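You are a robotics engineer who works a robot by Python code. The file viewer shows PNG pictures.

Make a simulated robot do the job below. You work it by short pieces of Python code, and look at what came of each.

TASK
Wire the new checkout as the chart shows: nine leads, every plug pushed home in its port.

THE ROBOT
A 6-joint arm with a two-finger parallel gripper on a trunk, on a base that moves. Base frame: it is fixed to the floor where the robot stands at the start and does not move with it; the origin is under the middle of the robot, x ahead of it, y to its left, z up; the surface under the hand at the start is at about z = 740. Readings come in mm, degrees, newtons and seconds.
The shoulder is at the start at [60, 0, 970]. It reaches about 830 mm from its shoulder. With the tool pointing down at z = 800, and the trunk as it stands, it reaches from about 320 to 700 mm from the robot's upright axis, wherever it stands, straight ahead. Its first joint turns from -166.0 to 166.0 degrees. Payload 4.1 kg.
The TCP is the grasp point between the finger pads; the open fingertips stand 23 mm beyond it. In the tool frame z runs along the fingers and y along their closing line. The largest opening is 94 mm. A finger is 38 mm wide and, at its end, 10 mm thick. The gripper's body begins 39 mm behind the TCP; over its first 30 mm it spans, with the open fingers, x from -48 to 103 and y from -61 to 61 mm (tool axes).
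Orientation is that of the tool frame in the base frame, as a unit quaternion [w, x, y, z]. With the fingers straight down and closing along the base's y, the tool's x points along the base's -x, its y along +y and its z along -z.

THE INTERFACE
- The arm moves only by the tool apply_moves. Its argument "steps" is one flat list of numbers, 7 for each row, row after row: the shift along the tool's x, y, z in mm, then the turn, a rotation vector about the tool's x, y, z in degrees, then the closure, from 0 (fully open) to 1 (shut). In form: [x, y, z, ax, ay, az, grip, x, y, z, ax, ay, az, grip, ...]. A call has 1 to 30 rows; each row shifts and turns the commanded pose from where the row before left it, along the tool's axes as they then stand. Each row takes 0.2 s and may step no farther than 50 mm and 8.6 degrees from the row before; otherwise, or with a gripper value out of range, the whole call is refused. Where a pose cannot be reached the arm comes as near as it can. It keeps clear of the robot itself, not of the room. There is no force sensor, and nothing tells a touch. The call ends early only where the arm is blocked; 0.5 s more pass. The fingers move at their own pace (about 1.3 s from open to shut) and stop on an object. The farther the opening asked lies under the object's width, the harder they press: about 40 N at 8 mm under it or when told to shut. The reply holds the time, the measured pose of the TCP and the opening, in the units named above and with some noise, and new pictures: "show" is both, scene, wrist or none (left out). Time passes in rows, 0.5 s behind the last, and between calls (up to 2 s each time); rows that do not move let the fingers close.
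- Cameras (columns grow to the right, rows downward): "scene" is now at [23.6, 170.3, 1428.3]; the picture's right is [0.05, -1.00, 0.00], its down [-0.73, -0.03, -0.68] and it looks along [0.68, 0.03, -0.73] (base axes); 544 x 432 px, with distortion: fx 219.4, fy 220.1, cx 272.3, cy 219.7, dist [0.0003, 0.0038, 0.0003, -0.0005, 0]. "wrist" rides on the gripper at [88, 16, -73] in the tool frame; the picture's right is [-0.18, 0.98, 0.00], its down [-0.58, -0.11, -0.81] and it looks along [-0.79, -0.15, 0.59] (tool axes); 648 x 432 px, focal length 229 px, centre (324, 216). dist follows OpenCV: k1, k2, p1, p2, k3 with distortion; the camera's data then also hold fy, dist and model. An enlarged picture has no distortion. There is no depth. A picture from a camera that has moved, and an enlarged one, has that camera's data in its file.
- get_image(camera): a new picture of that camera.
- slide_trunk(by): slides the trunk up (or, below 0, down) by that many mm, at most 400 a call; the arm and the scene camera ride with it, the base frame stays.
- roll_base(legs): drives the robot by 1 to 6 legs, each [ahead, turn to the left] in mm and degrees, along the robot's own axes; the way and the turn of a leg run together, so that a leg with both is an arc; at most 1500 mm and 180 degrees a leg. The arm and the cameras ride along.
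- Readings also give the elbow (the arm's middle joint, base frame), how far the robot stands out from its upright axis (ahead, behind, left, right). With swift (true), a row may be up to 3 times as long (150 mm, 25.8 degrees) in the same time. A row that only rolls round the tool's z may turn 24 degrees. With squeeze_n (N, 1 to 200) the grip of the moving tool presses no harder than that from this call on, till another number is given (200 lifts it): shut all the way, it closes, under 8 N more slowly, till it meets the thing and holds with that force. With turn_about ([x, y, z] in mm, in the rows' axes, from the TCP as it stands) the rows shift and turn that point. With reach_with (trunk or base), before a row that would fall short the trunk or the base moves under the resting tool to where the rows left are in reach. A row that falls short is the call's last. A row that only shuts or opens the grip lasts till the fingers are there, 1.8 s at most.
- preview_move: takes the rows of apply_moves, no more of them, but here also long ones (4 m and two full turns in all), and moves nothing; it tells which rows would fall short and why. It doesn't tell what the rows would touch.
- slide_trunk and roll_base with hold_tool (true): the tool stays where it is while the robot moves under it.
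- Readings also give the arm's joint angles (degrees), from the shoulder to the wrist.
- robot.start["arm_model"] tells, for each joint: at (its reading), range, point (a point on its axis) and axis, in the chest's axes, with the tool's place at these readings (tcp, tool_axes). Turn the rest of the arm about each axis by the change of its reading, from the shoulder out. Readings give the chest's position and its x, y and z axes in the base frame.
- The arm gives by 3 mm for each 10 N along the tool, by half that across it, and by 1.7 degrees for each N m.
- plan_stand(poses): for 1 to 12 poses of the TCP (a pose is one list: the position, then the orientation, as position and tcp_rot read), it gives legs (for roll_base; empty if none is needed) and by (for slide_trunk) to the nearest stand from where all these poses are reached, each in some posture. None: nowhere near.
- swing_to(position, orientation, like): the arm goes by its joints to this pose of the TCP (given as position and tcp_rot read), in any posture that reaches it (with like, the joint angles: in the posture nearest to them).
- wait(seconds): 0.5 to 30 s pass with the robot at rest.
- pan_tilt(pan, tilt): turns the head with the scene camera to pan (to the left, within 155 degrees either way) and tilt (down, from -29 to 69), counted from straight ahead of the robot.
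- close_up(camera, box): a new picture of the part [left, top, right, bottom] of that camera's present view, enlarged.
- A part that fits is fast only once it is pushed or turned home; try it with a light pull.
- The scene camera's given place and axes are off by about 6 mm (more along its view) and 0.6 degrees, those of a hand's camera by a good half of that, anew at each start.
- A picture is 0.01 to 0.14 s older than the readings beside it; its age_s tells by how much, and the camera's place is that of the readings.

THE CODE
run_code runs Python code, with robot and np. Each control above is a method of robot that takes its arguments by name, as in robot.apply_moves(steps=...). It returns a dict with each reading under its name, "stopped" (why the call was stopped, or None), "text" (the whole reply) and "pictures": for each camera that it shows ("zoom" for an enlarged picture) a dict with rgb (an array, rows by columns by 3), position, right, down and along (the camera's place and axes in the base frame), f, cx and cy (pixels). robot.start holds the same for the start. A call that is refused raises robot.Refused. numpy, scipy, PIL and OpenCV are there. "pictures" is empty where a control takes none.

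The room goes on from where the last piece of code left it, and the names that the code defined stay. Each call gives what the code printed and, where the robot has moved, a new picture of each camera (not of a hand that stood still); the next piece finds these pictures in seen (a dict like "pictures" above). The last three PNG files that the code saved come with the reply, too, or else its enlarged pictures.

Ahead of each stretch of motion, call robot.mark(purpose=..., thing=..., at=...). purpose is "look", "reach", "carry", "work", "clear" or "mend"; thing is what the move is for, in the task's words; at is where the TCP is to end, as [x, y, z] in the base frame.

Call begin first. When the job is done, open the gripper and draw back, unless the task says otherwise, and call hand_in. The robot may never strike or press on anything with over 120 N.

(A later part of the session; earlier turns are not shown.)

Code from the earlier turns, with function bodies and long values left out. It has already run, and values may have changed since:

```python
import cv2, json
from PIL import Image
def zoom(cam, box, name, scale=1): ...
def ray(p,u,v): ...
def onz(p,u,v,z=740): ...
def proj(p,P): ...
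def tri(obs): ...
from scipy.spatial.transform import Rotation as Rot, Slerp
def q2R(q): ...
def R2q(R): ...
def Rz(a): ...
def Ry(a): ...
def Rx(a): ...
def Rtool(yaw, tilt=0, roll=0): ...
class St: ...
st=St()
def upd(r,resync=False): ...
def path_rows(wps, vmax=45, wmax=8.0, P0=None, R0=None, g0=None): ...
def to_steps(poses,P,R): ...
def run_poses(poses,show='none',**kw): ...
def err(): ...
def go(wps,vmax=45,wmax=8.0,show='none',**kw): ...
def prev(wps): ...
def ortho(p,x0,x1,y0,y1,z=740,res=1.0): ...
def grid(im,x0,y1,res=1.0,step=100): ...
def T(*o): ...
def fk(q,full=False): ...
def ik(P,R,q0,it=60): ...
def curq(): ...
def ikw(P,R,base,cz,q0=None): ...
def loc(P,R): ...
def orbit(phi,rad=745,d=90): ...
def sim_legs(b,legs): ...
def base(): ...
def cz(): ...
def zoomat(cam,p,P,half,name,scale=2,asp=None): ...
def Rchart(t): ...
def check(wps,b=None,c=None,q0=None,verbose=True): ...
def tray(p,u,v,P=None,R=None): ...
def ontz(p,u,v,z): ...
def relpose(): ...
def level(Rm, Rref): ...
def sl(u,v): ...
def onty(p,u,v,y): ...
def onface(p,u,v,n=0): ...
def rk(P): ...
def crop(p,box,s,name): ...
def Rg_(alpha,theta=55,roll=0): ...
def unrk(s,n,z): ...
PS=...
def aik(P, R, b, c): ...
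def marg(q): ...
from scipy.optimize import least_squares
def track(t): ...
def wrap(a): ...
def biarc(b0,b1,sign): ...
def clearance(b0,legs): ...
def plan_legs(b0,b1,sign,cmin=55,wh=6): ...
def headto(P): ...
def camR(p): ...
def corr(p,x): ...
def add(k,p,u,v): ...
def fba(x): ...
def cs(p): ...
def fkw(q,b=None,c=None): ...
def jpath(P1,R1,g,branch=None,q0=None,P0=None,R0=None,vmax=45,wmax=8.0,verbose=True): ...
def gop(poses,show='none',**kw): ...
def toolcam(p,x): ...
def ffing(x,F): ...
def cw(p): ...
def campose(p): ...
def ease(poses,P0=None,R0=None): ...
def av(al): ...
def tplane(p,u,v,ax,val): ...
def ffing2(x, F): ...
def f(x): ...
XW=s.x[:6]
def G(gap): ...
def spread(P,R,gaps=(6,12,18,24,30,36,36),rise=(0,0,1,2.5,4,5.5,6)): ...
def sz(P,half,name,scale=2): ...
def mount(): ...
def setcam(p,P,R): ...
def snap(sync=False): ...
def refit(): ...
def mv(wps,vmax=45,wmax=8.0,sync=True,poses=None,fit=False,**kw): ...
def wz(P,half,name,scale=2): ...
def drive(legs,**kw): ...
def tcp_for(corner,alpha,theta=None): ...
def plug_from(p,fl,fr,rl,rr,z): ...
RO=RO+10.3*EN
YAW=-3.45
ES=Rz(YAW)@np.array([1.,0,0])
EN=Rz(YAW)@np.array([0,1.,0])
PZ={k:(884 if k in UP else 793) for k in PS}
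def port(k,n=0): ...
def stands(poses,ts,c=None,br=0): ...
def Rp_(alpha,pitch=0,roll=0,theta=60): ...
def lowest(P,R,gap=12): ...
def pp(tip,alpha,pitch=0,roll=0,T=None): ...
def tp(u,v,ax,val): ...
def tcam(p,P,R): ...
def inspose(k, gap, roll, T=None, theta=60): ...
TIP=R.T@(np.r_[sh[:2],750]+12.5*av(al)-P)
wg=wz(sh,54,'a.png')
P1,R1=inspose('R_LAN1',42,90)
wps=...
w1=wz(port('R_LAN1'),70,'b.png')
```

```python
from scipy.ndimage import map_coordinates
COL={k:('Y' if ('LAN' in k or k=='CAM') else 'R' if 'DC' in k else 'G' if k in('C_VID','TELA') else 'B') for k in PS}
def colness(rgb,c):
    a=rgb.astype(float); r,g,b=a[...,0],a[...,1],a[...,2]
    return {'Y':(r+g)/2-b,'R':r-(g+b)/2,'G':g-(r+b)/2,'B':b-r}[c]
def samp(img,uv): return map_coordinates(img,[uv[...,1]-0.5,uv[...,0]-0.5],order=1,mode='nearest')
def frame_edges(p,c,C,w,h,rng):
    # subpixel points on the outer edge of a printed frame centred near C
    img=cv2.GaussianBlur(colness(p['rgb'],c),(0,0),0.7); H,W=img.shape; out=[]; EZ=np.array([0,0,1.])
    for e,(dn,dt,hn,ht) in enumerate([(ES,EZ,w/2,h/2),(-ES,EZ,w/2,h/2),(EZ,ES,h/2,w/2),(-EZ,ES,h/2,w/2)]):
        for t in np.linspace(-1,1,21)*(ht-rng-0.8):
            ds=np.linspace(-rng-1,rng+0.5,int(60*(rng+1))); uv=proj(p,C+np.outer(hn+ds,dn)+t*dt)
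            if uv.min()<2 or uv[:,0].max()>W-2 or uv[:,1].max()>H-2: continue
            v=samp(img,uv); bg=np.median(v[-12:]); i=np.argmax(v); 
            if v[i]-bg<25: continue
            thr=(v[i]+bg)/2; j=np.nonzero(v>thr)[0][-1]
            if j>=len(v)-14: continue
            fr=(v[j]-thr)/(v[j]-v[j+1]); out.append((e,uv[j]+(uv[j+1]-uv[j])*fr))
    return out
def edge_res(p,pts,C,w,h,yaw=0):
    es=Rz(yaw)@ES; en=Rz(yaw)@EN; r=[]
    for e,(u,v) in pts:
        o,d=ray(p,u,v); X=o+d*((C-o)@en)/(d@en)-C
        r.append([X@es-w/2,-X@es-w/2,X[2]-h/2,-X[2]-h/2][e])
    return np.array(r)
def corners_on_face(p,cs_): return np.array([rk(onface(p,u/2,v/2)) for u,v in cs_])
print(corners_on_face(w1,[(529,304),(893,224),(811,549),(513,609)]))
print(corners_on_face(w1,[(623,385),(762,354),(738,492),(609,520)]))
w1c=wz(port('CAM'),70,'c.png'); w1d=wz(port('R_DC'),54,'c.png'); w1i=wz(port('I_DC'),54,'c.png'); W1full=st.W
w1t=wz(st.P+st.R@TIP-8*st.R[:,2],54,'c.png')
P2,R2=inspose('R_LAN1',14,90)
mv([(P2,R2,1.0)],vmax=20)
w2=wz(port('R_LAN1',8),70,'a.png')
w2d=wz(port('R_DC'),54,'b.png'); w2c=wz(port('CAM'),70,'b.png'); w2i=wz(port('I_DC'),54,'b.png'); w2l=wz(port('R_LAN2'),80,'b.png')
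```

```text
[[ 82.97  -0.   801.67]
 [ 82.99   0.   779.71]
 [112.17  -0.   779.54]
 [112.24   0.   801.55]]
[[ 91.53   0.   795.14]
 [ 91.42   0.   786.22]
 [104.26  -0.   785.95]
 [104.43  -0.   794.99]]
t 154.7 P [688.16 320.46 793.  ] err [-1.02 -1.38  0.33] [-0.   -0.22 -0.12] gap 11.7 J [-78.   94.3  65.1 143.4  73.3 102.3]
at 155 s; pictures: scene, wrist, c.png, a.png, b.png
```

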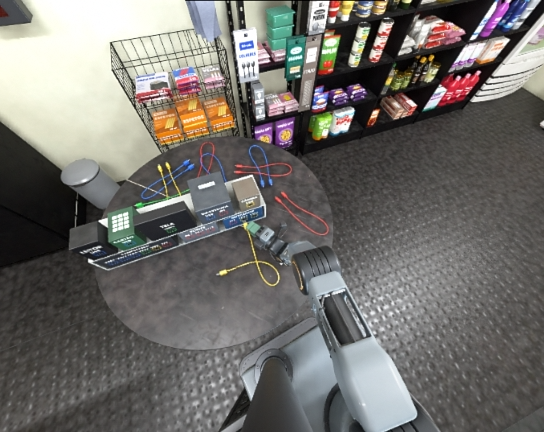

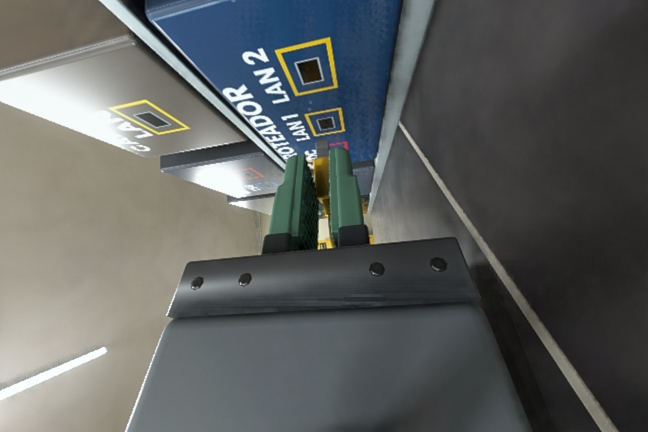

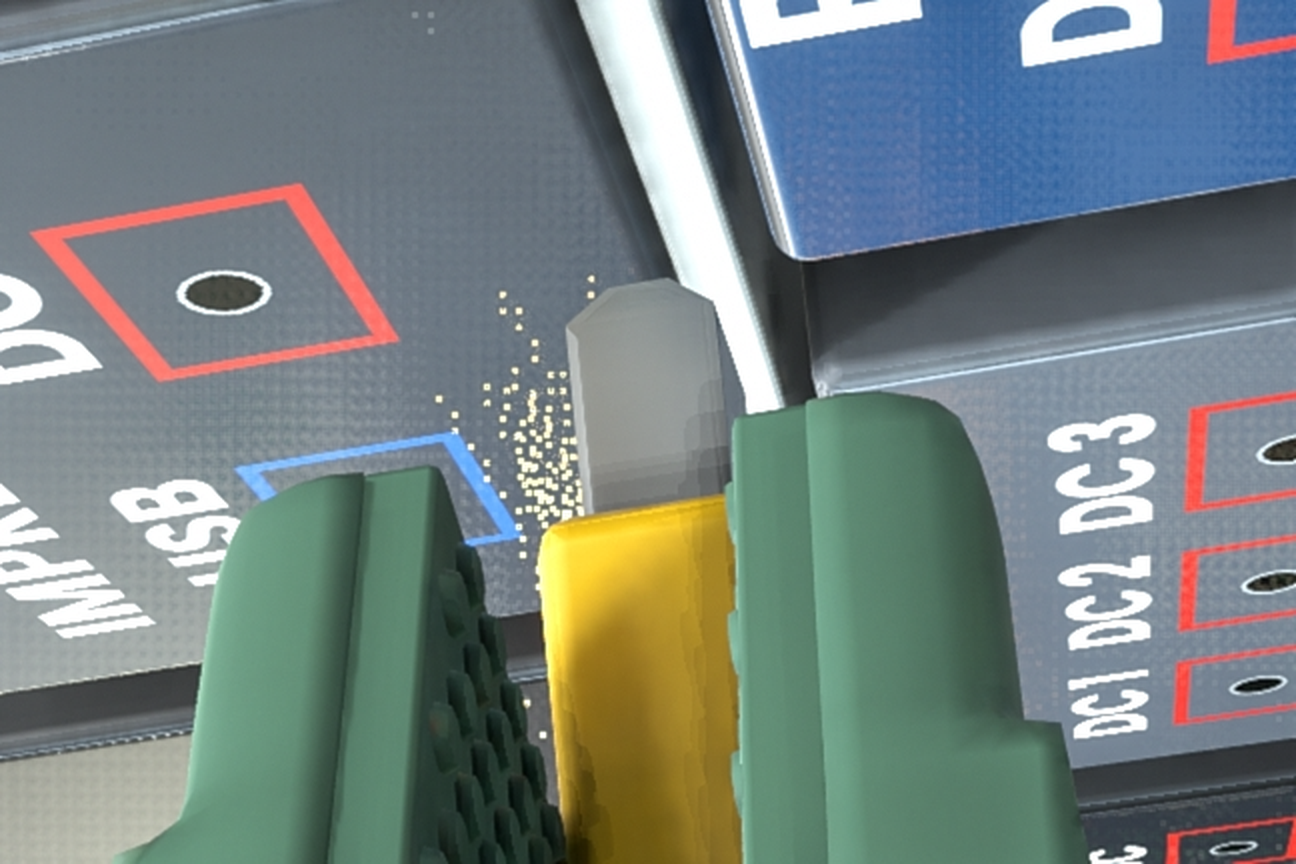

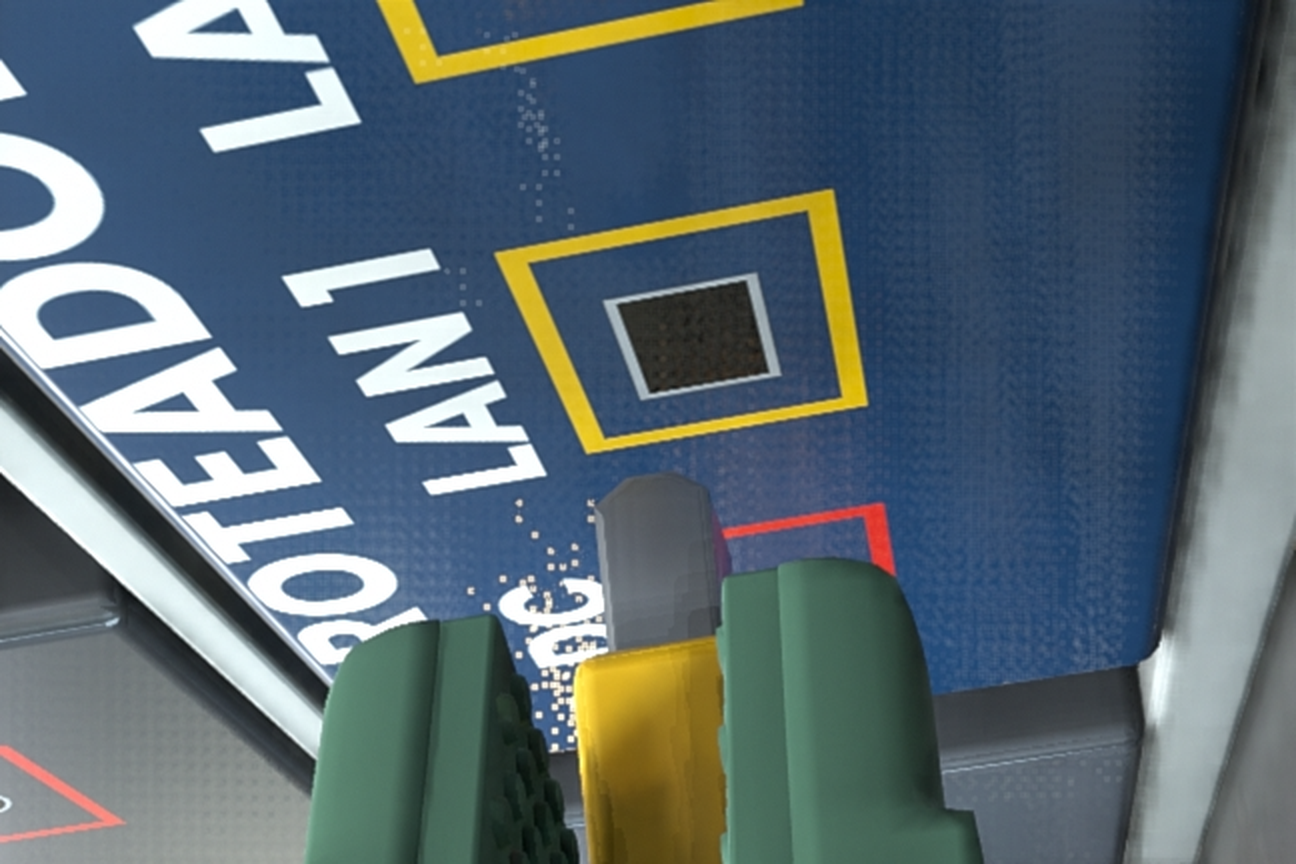

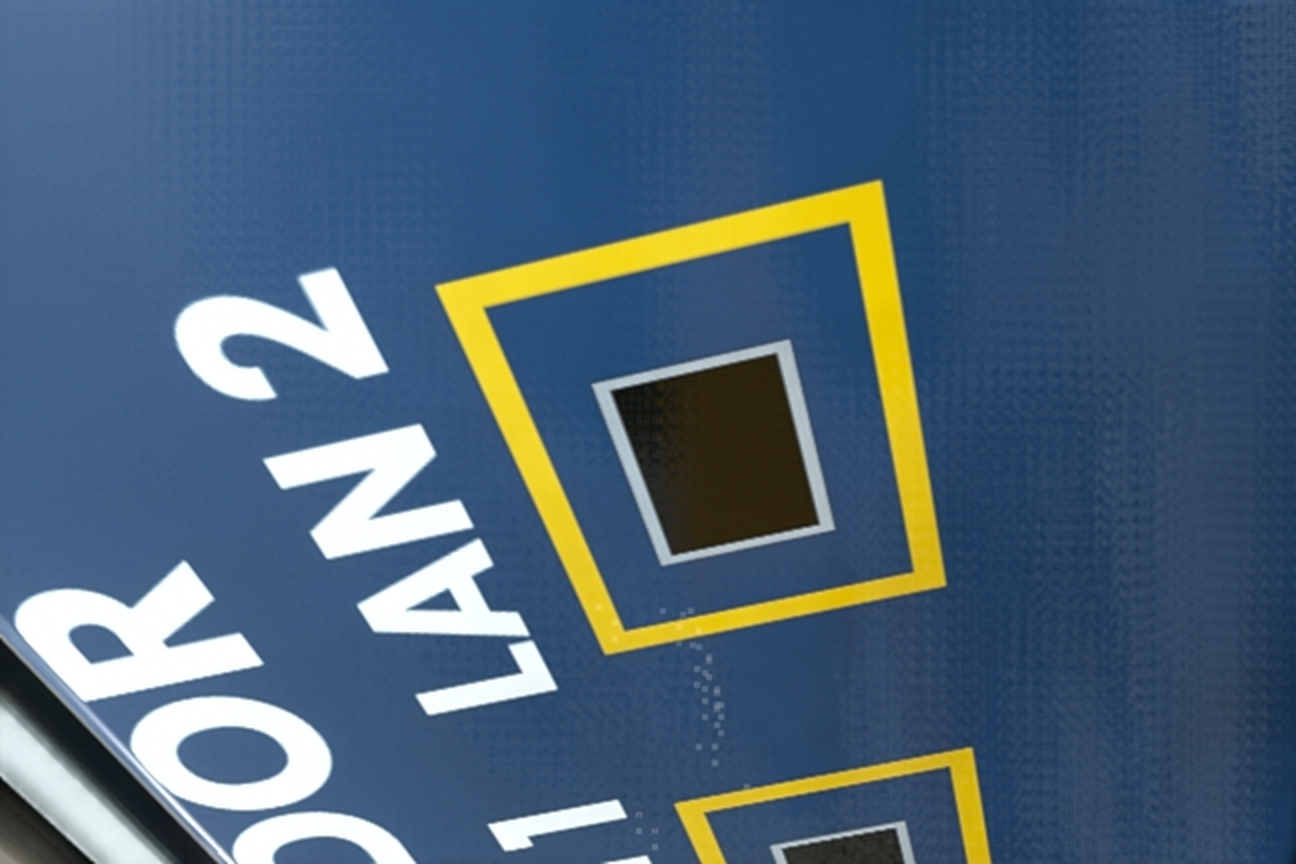

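```python
FD={'Y':(29.2,22.0),'R':(29.2,22.0),'G':(29.2,22.0),'B':(29.2,22.0)}
for k in PZ: PZ[k]-=2.4
for k in PS: PS[k]+=1.3
def get_pts(p,k,rng=3.0,it=3,C=None):
    C=port(k) if C is None else C; w,h=FD[COL[k]]
    for i in range(it):
        pts=frame_edges(p,COL[k],C,w,h,rng if i==0 else 1.6)
        if len(pts)<12: return []
        x=least_squares(lambda x:np.r_[edge_res(p,pts,C+x[0]*ES+[0,0,x[1]],w,h),x*0.01],[0,0],loss='soft_l1',f_scale=0.2).x
        C=C+x[0]*ES+[0,0,x[1]]
    r=edge_res(p,pts,C,w,h); e=np.array([a for a,_ in pts]); keep=[]
    for j in range(4):
        if (e==j).sum()>=5: m=np.median(r[e==j]); keep+=[pts[i] for i in np.nonzero((e==j)&(np.abs(r-m)<0.35))[0] if abs(m)<1.2]
    return keep
VIEWS=[[(w1,'R_LAN1'),(w1c,'CAM'),(w1d,'R_DC'),(w1i,'I_DC')],[(w2,'R_LAN1'),(w2l,'R_LAN2'),(w2c,'CAM'),(w2i,'I_DC')]]
DATA=[]
for V in VIEWS:
    D=[]
    for p,k in V:
        pts=get_pts(p,k); 
        if not pts: print(k,'none'); continue
        e=np.array([a for a,_ in pts]); r=edge_res(p,pts,port(k),*FD[COL[k]])
        print(k,[(int((e==j).sum()),round(float(np.median(r[e==j])),2) if (e==j).any() else None) for j in range(4)])
        D.append((p,k,pts))
    DATA.append(D)
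```

```text
R_LAN1 [(21, -0.01), (21, -0.02), (21, -0.04), (21, -0.04)]
CAM [(21, -0.19), (21, -0.05), (21, -0.51), (21, 0.32)]
R_DC [(21, 0.42), (21, -0.11), (21, -0.28), (21, 0.32)]
I_DC [(21, 0.72), (21, -0.28), (21, -0.24), (21, 0.28)]
R_LAN1 [(21, 2.41), (21, -1.81), (21, -1.39), (21, 1.57)]
R_LAN2 [(21, 1.51), (21, -1.33), (21, -1.25), (21, 1.28)]
CAM [(21, 1.5), (21, -1.32), (21, -1.25), (21, 1.19)]
I_DC [(21, 4.93), (19, -3.55), (13, -0.14), (21, 0.48)]
at 155 s; pictures: none, as the robot has not moved
```

```python
def movecam(p,x):
    # shift (rack axes s,n,z) and turn about the camera
    q=dict(p); Rk=Rz(YAW); D=Rot.from_rotvec(Rk@np.radians(x[3:6])).as_matrix()
    q['position']=p['position']+Rk@x[:3]
    for k in('right','down','along'): q[k]=D@p[k]
    return q
def edge_res_fast(p,pts,C,w,h):
    e=np.array([a for a,_ in pts]); uv=np.array([b for _,b in pts])
    d=np.outer((uv[:,0]-p['cx'])/p['f'],p['right'])+np.outer((uv[:,1]-p['cy'])/p['f'],p['down'])+p['along']
    o=p['position']; X=o+d*(((C-o)@EN)/(d@EN))[:,None]-C; s=X@ES; z=X[:,2]
    r=np.choose(e,[s-w/2,-s-w/2,z-h/2,-z-h/2])
    # weight: to pixels (mrad)
    dn=np.where(e[:,None]<2,ES,np.array([0,0,1.])); dt=np.where(e[:,None]<2,np.array([0,0,1.]),ES)
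    v=X+C-o; L=np.linalg.norm(v,axis=1); nrm=np.cross(v,dt); nrm/=np.linalg.norm(nrm,axis=1)[:,None]
    return r*np.abs((nrm*dn).sum(1))/L*1000
ks=['R_LAN1','R_LAN2','CAM','R_DC','I_DC']
def fb(x):
    res=[]; w,h=x[12:14]
    for i,D in enumerate(DATA):
        for p,k,pts in D:
            j=ks.index(k); C=port(k)+x[14+2*j]*ES+[0,0,x[15+2*j]]
            res+=list(edge_res_fast(movecam(p,x[6*i:6*i+6]),pts,C,w,h)/0.4)
    return np.r_[res,x[14:]/0.3,(x[:3]-x[6:9])/0.5,x[:3]/5,x[3:6]/1,x[9:12]/1]
s=least_squares(fb,np.r_[np.zeros(12),29.2,22,np.zeros(10)],loss='soft_l1'); x=s.x
print(x[:6],x[6:12],x[12:14],x[14:].reshape(-1,2),np.std(s.fun[:-22]))
x2=x[6:12]
# the plug in the hand: tip corners
for nm,(p,cs_) in {'grip':(wg,[(581,265),(728,238),(597,456),(738,436)]),'now':(w1t,[(566,327),(713,299),(583,516),(724,494)])}.items():
    c=toolcam(p,XW); M=Rg_(0,60)
    out=[]
    for u,v in cs_:
        o,d=ray(c,u/2,v/2); o=M@(o-TIP); d=M@d; out.append(o+d*(6-o[2])/d[2])
    print(nm,np.array(out))
```

```text
[ 0.15  2.35 -0.45 -0.05 -0.19 -0.62] [-0.13  1.24  0.27 -0.15 -0.39 -0.69] [29.01 22.08] [[ 0.16 -0.13]
 [ 0.42 -0.13]
 [-0.04  0.32]
 [-0.11 -0.13]
 [-0.44  0.16]] 0.13029385003569477
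grip [[ -1.59   3.07   6.  ]
 [ -1.47  -4.51   6.  ]
 [-11.65   3.25   6.  ]
 [-11.77  -3.94   6.  ]]
now [[ -1.67   3.24   6.  ]
 [ -1.5   -4.36   6.  ]
 [-11.64   3.35   6.  ]
 [-11.65  -3.85   6.  ]]
at 155 s; pictures: none, as the robot has not moved
```

```python
def szoom(P,half=22,name='a.png'):
    p=robot.get_image(camera='scene')['pictures']['scene']; uv=proj(cs(p),P)
    z=cs(robot.close_up(camera='scene',box=[int(uv[0]-45),int(uv[1]-36),int(uv[0]+46),int(uv[1]+36)])['pictures']['zoom'])
    return z
def top_view(z,k,name='a.png',zz=None,n0=-12,n1=75,half=40,res=0.08):
    # the picture laid onto the level plane of the port: s to the left, n downward
    zz=PZ[k] if zz is None else zz
    S,N=np.meshgrid(np.arange(half,-half,-res),np.arange(n0,n1,res))
    X=RO+(PS[k]+S)[...,None]*ES+N[...,None]*EN+[0,0,zz]
    uv=proj(z,X.reshape(-1,3)).reshape(S.shape+(2,)).astype(np.float32)
    im=cv2.remap(z['rgb'],uv[...,0]-0.5,uv[...,1]-0.5,cv2.INTER_CUBIC)
    for s_ in (-5,0,5):
        u=int((half-s_)/res); cv2.line(im,(u,0),(u,im.shape[0]),(0,255,255) if s_==0 else (0,120,120),1)
    for n_ in range(0,n1,10):
        v=int((n_-n0)/res); cv2.line(im,(0,v),(30,v),(0,255,255),1); cv2.putText(im,str(n_),(32,v+5),0,0.5,(0,255,255),1)
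    Image.fromarray(im).save(name)
def lock_scene(z,k):
    pts=get_pts(z,k,4.5); w,h=FD[COL[k]]
    x=least_squares(lambda x:edge_res(z,pts,port(k)+x[0]*ES+[0,0,x[1]],w,h),[0,0],loss='soft_l1',f_scale=0.3).x
    q=dict(z); q['position']=z['position']-x[0]*ES-[0,0,x[1]]; print('scene lock',x,len(pts)); return q
FD={c:(29.0,22.05) for c in 'YRGB'}
zs=szoom(port('R_LAN1',20)); 
Image.fromarray(zs['rgb']).resize((1088,864),Image.LANCZOS).save('b.png')
cam2=movecam(w2,x2); D=Rot.from_rotvec(Rz(YAW)@np.radians(x2[3:])).as_matrix()
tip=cam2['position']+D@(st.P+st.R@TIP-w2['position']); print('tip rel. port',rk(tip)-rk(port('R_LAN1')))
print([rk(onface(zs,*proj(zs,port('R_LAN1'))))])
top_view(zs,'R_LAN1')
```

```text
tip rel. port [-2.31 13.63  3.77]
[array([ 97.6,  -0. , 790.6])]
at 155 s; pictures: b.png, a.png
```

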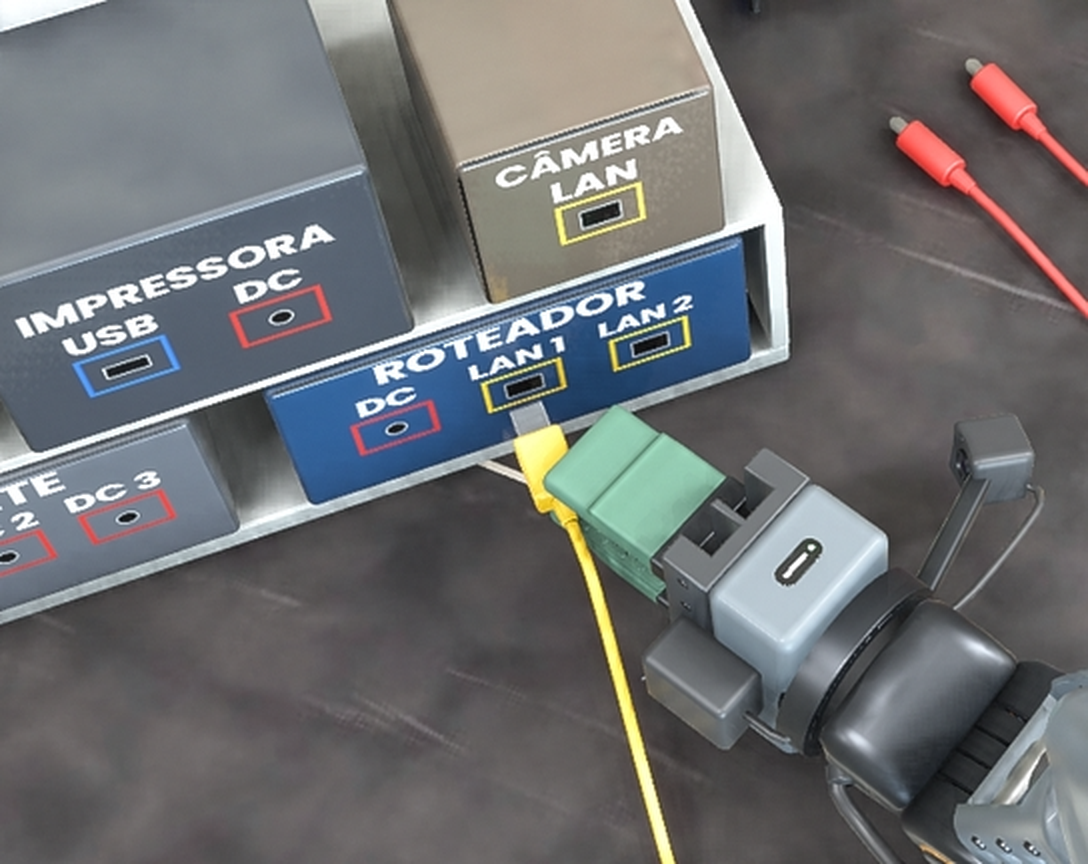

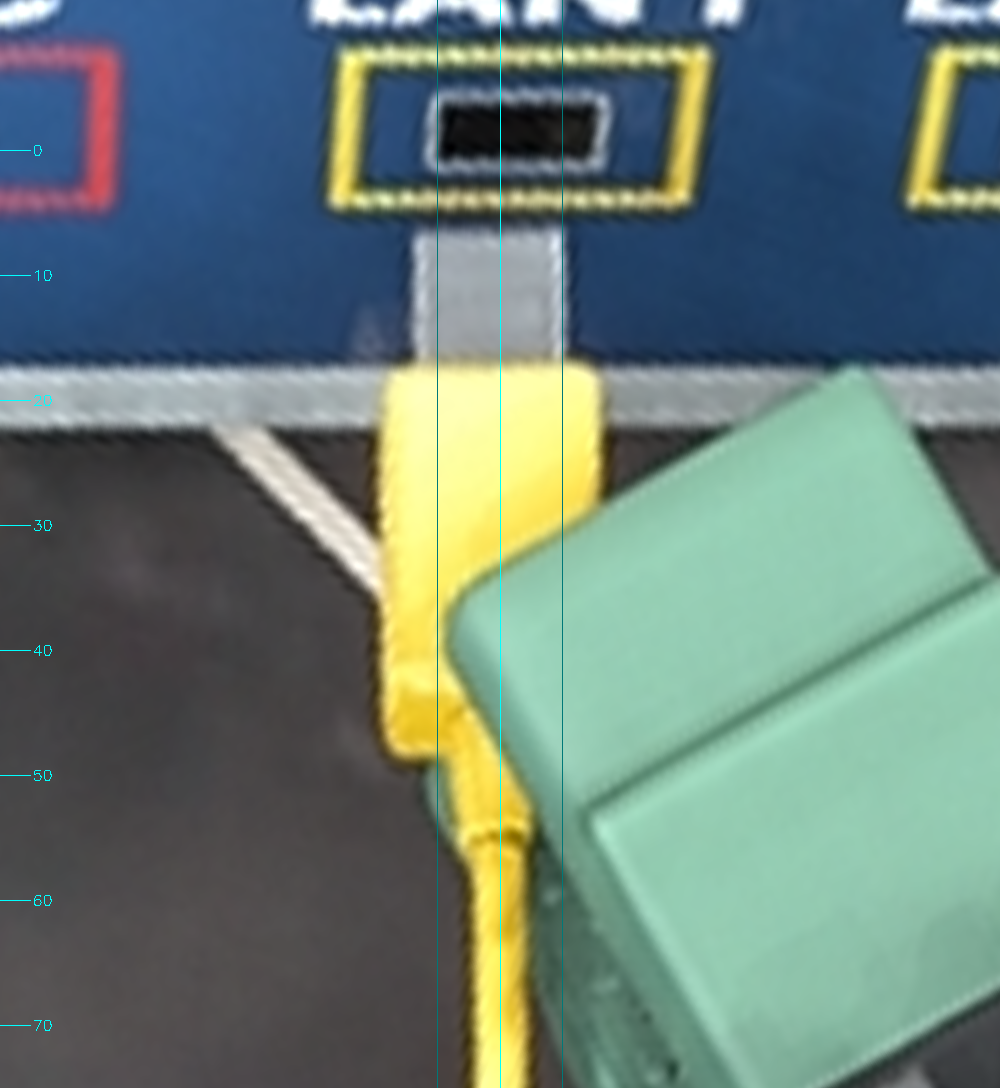

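```python
EZ=np.array([0,0,1.])
def rel(ds=0,dn=0,dz=0): return st.P+ds*ES+dn*EN+dz*EZ
robot.mark(purpose='work', thing='push the yellow plug into router LAN 1', at=list(rel(-2.8,-25,-3.8)))
mv([(rel(-2.8,-9.5,-3.8),None,1.0)],vmax=6)
w3=wz(port('R_LAN1',5),54,'a.png'); w3l=wz(port('R_LAN2'),80,'c.png')
zs=szoom(port('R_LAN1',20)); top_view(zs,'R_LAN1','b.png',n1=55)
Image.fromarray(st.W['rgb']).save('c.png')
```

```text
t 155.8 P [684.8  311.15 789.2 ] err [-1.47 -0.5   0.62] [ 0.   -0.19 -0.06] gap 11.7 J [-77.8  96.   61.3 142.7  71.7 103.7]
at 156 s; pictures: scene, wrist, a.png, b.png, c.png
```

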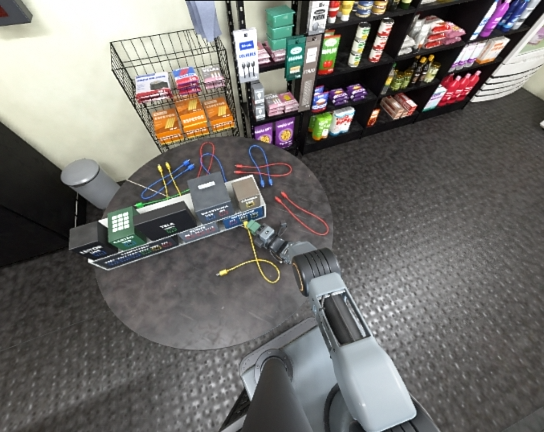

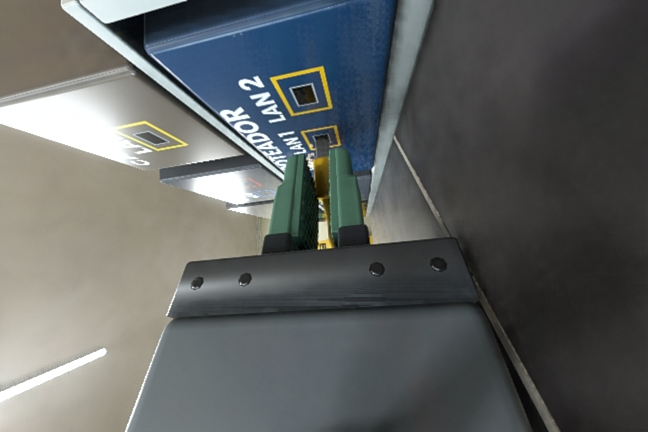

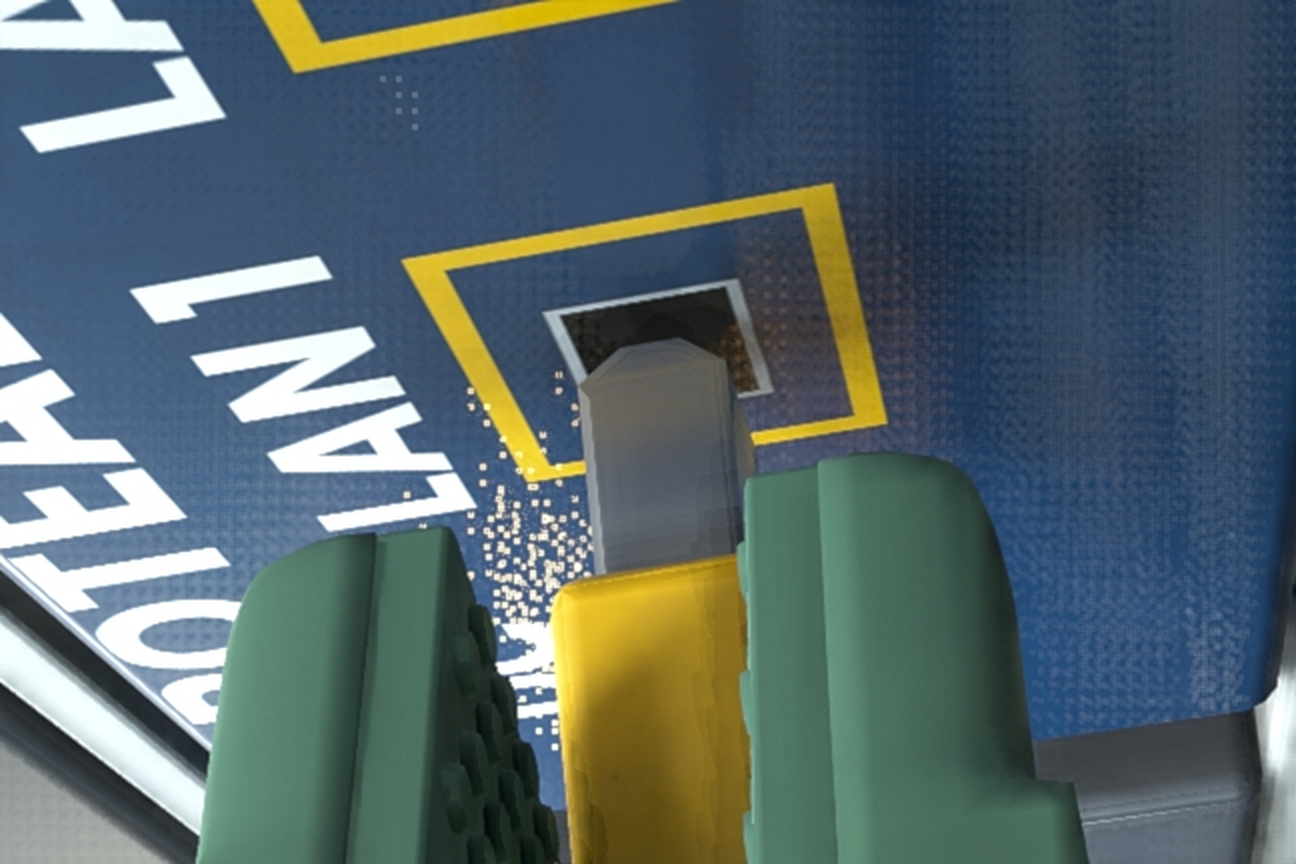

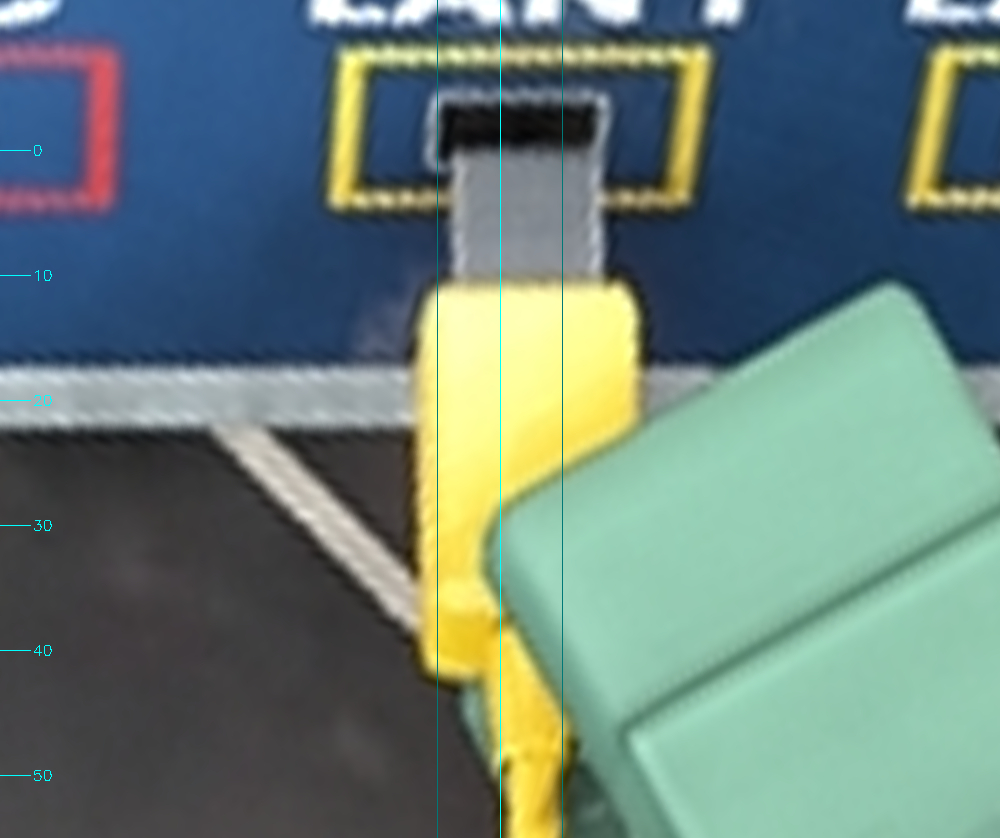

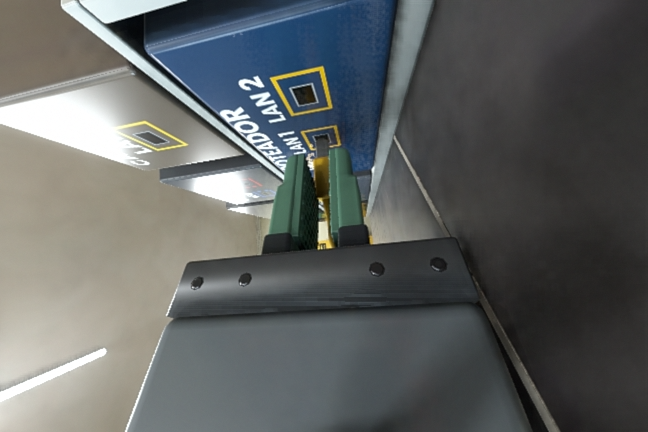

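```python
for j,k in enumerate(ks): PS[k]+=x[14+2*j]; PZ[k]+=x[15+2*j]
TIP=TIP+Rg_(0,60).T@np.array([0,0,-4.6])
st.x=x2.copy()
def visible(p,P):
    if (P-p['position'])@p['along']<30: return False
    u,v=proj(p,P); return 20<u<628 and 12<v<225
def locate(keys,x0=None,rng=2.2,verbose=True,T=None,k0=None):
    x0=st.x.copy() if x0 is None else np.array(x0,float); Z=[]
    for k in keys:
        c=movecam(st.W,x0)
        if not visible(c,port(k)): continue
        w,h=FD[COL[k]]; uv=proj(c,np.array([port(k)+a*w/2*ES+b*h/2*EZ for a in(-1,1) for b in(-1,1)]))
        half=max(54,np.ptp(uv[:,0])*0.7,np.ptp(uv[:,1])*1.05); u,v=uv.mean(0); hh=half*2/3
        u=min(max(u,half),648-half); v=min(max(v,hh),432-hh)
        z=setcam(robot.close_up(camera='wrist',box=[int(round(u-half)),int(round(v-hh)),int(round(u+half)),int(round(v+hh))])['pictures']['zoom'],st.P,st.R)
        Z.append((z,k))
    x=x0.copy()
    for it in range(2):
        D=[]
        for z,k in Z:
            pts=get_pts(movecam(z,x),k,rng if it==0 else 1.6)
            if len(pts)>=15: D.append((z,k,pts))
        if not D: print('no frames'); return None
        def f(x): return np.concatenate([edge_res_fast(movecam(z,x),pts,port(k),*FD[COL[k]])/0.6 for z,k,pts in D]+[(x[:3]-x0[:3])/5,(x[3:]-x0[3:])/0.25])
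        s=least_squares(f,x,loss='soft_l1'); x=s.x
    st.x=x; st.D=D
    Dm=Rot.from_rotvec(Rz(YAW)@np.radians(x[3:])).as_matrix(); c=movecam(st.W,x)
    st.vR=Dm@st.R; st.vP=c['position']+Dm@(st.P-st.W['position'])
    k0=keys[0] if k0 is None else k0
    tip=rk(st.vP+st.vR@(TIP if T is None else T))-rk(port(k0))
    if verbose: print('frames',[(k,len(p)) for _,k,p in D],'rms %.2f'%np.std(s.fun[:-6]),'x',x,'TIP',tip)
    return tip
K=['R_LAN1','R_LAN2','CAM']
locate(K)
mv([(rel(0.6,-1.5,0.3),None,1.0),(rel(0.6,-10,0.3),None,1.0)],vmax=3,sync=False)
locate(K)
w4=wz(port('R_LAN1',5),54,'a.png')
```

```text
frames [('R_LAN1', 72), ('R_LAN2', 84), ('CAM', 84)] rms 0.13 x [-0.59  2.33  0.1  -0.13 -0.39 -0.7 ] TIP [-1.14  5.13 -0.07]
t 156.9 P [684.79 301.13 789.5 ] err [-1.78  1.17  1.2 ] [ 0.18 -0.29 -0.01] gap 11.7 J [-77.9  97.1  58.4 142.4  70.1 105. ]
frames [('R_LAN1', 52), ('R_LAN2', 84), ('CAM', 82)] rms 0.22 x [-0.52  3.62 -0.15 -0.05 -0.45 -0.61] TIP [-0.39 -3.38  0.03]
at 157 s; pictures: scene, wrist, a.png
```

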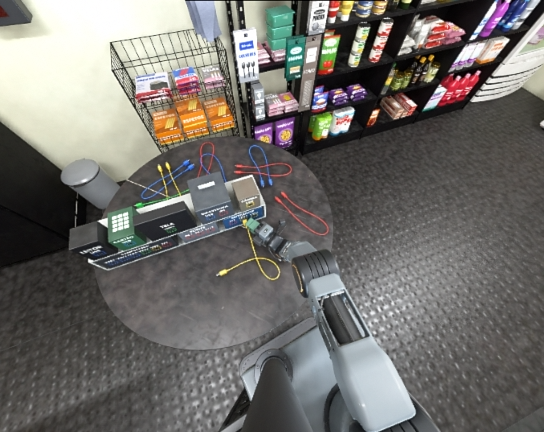

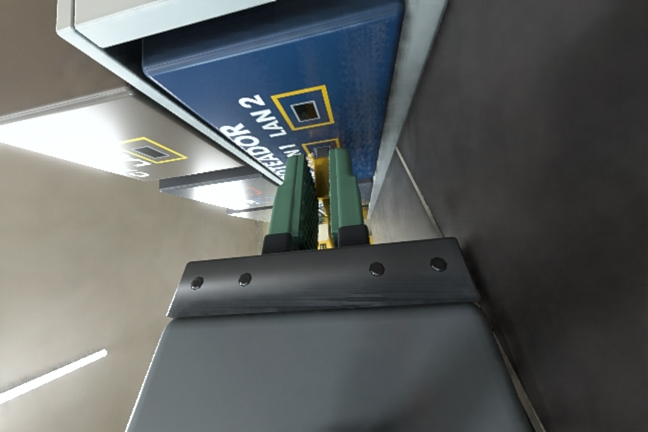

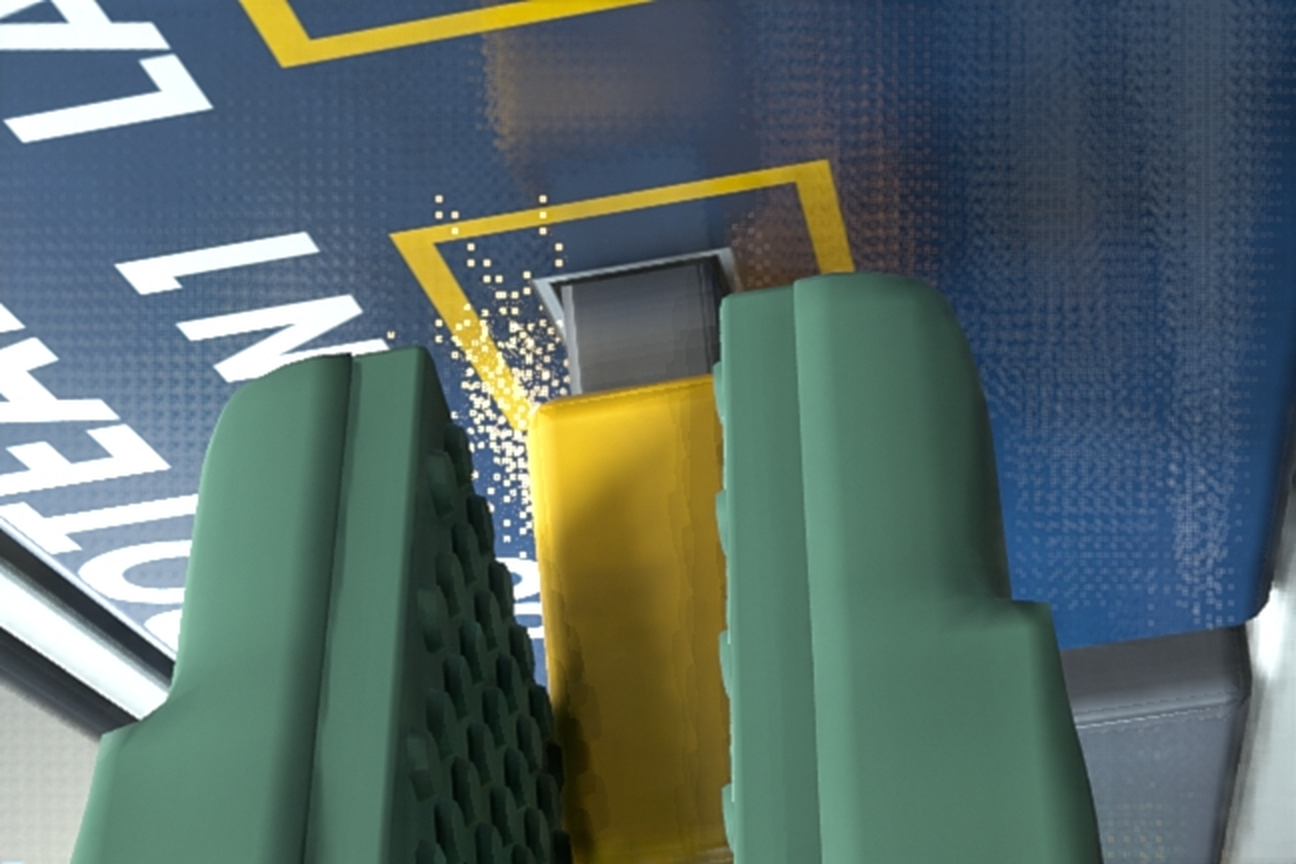

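```python
mv([(rel(0,-8,0),None,1.0)],vmax=3,sync=False)
locate(K)
w4=wz(port('R_LAN1',5),54,'a.png')
mv([(rel(0,-3,0),None,1.0)],vmax=2,sync=False)
locate(K)
w4=wz(port('R_LAN1',5),54,'b.png')
zs=szoom(port('R_LAN1',20)); top_view(zs,'R_LAN1','c.png',n1=55)
```

```text
t 157.9 P [684.31 293.14 789.5 ] err [-0.49  3.9   0.42] [ 0.08 -0.32  0.22] gap 11.7 J [-77.9  97.9  56.1 141.8  69.1 106. ]
frames [('R_LAN1', 20), ('R_LAN2', 42), ('CAM', 32)] rms 0.39 x [-8.88  6.46 -0.44 -0.13 -0.54 -0.36] TIP [-8.5  -7.88  0.07]
t 158.5 P [684.13 290.15 789.5 ] err [-0.07  5.64  0.42] [ 0.   -0.31  0.26] gap 11.7 J [-77.9  98.4  55.1 141.7  68.8 106.4]
frames [('R_LAN1', 25), ('R_LAN2', 42), ('CAM', 32)] rms 0.47 x [-8.67  7.45 -0.96 -0.25 -0.7  -0.47] TIP [ -8.46 -10.13   0.08]
at 159 s; pictures: scene, wrist, a.png, b.png, c.png
```

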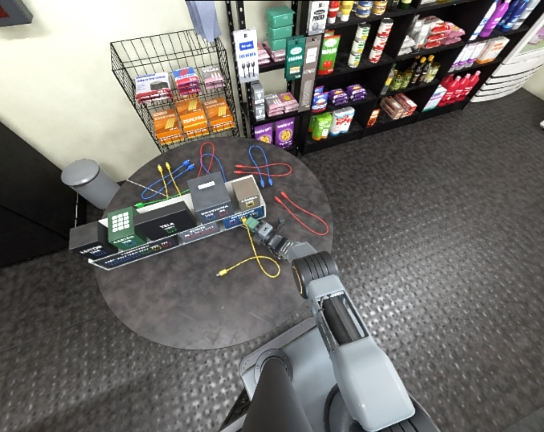

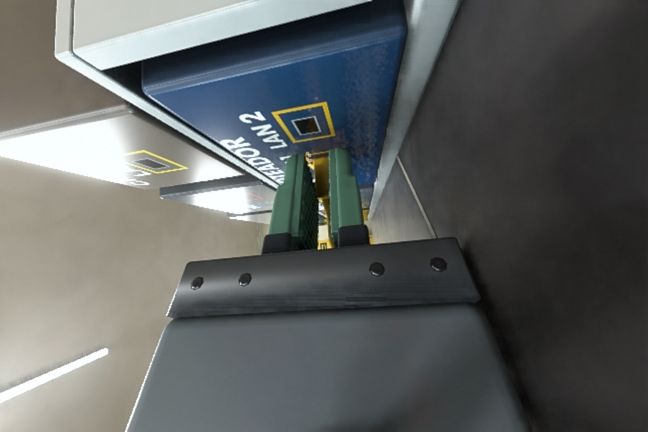

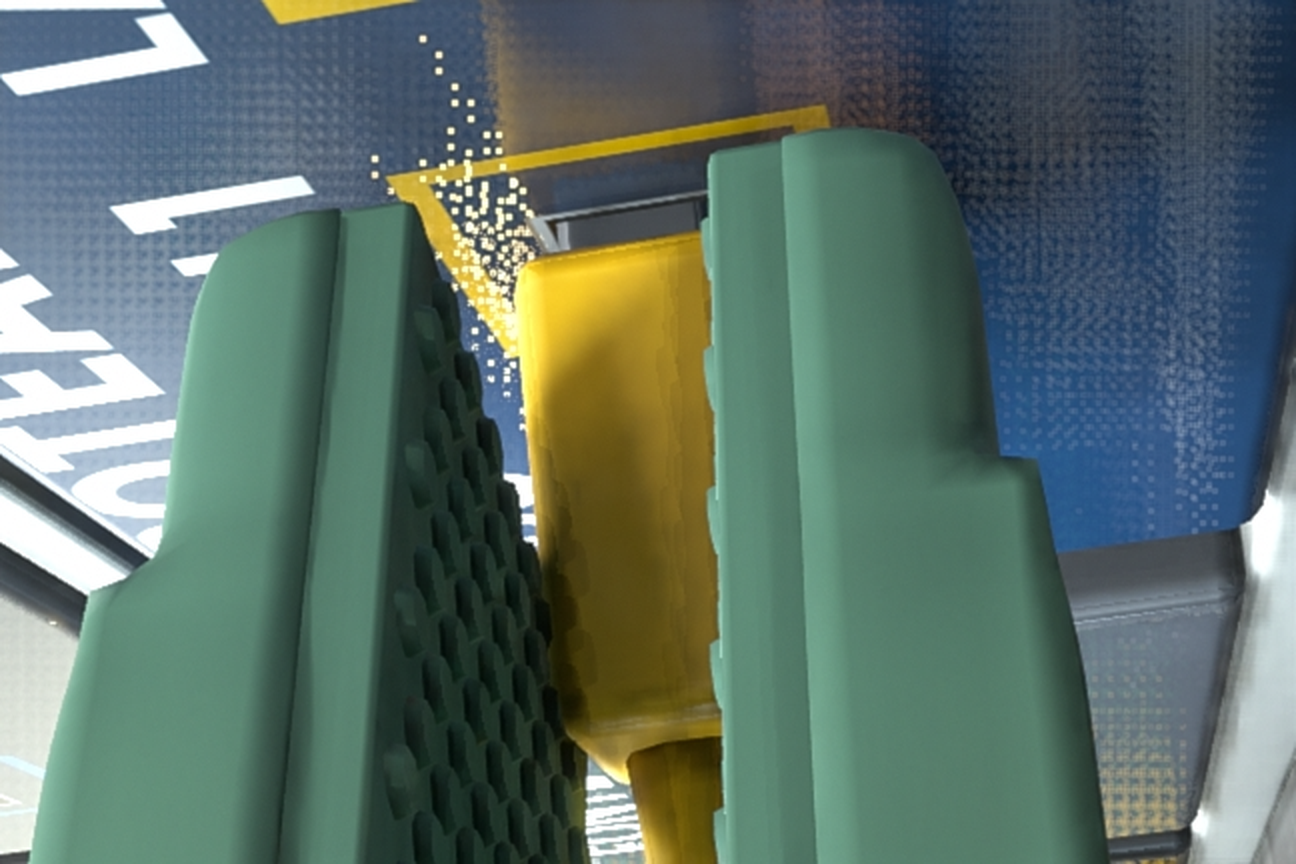

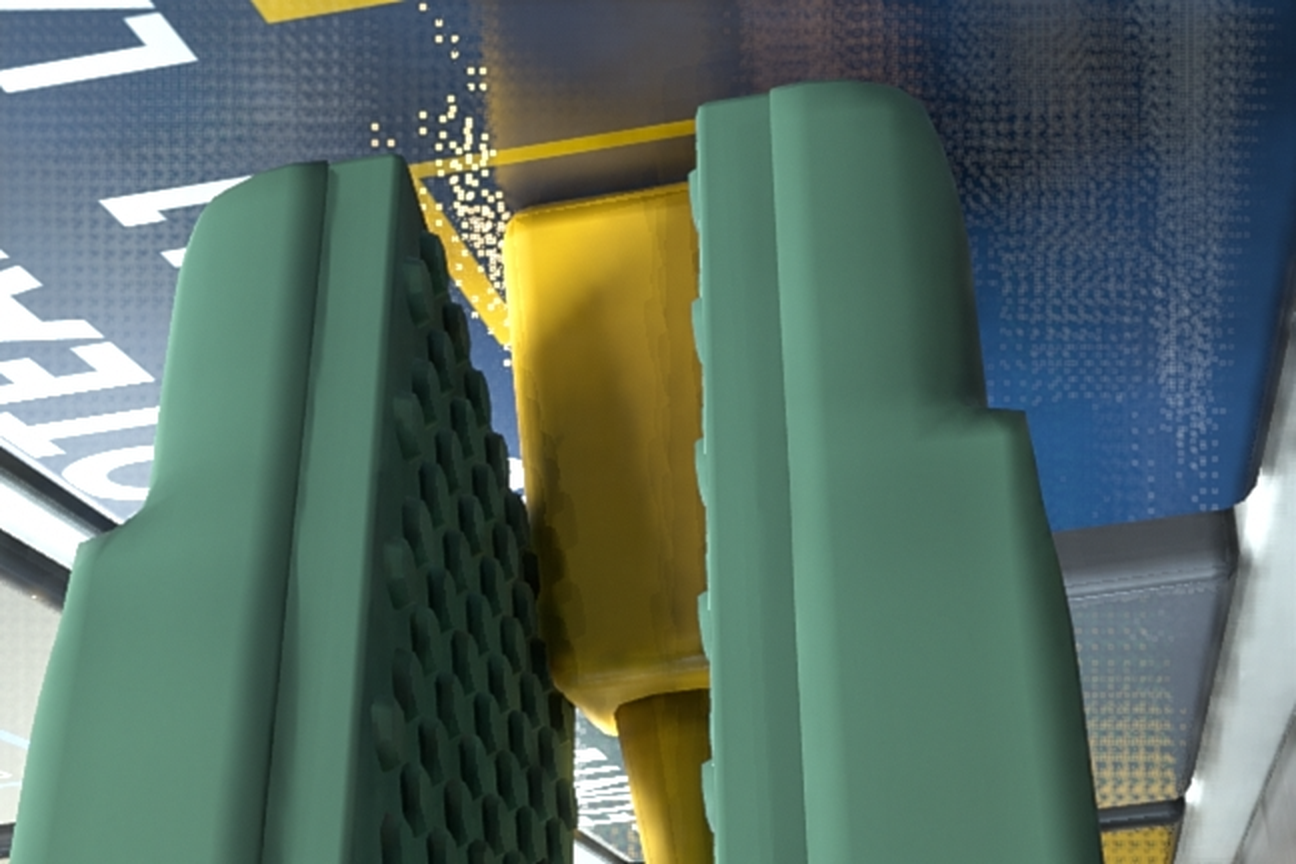

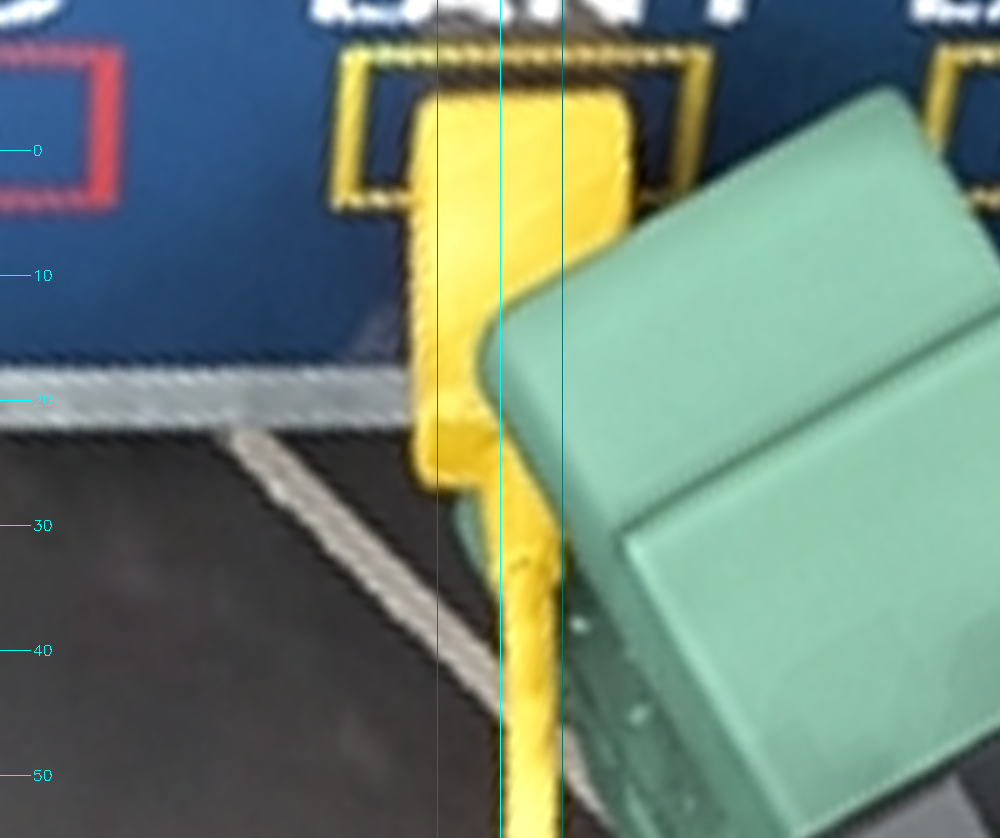

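```python
mv([(rel(0,-2,0),None,1.0)],vmax=2,sync=False)
w5=wz(port('R_LAN1',5),54,'a.png')
t1=locate(K,x0=[-0.5,9,-0.3,-0.1,-0.45,-0.5])
mv([(rel(0,9.0,0),None,1.0)],vmax=3,sync=False)
t2=locate(K,x0=[-0.5,0.5,-0.3,-0.1,-0.45,-0.7])
w6=wz(port('R_LAN1',5),54,'b.png')
```

```text
t 159.2 P [684.01 288.15 789.5 ] err [-0.68  8.22 -0.07] [-0.12 -0.37  0.35] gap 11.7 J [-77.9  98.7  54.6 141.4  68.7 106.6]
frames [('R_LAN1', 28), ('R_LAN2', 84), ('CAM', 76)] rms 0.34 x [-0.8   8.62 -0.92 -0.27 -0.66 -0.14] TIP [ -0.22 -10.15   0.05]
t 160.1 P [684.55 297.14 789.5 ] err [ 0.13 -1.39  0.79] [ 0.1   0.04 -0.54] gap 11.7 J [-78.2  97.6  56.7 142.9  68.9 105.2]
frames [('R_LAN1', 28), ('R_LAN2', 84), ('CAM', 77)] rms 0.32 x [-0.28  1.1   0.2  -0.17 -0.25 -0.73] TIP [ -0.22 -10.16   0.03]
at 160 s; pictures: scene, wrist, a.png, b.png
```

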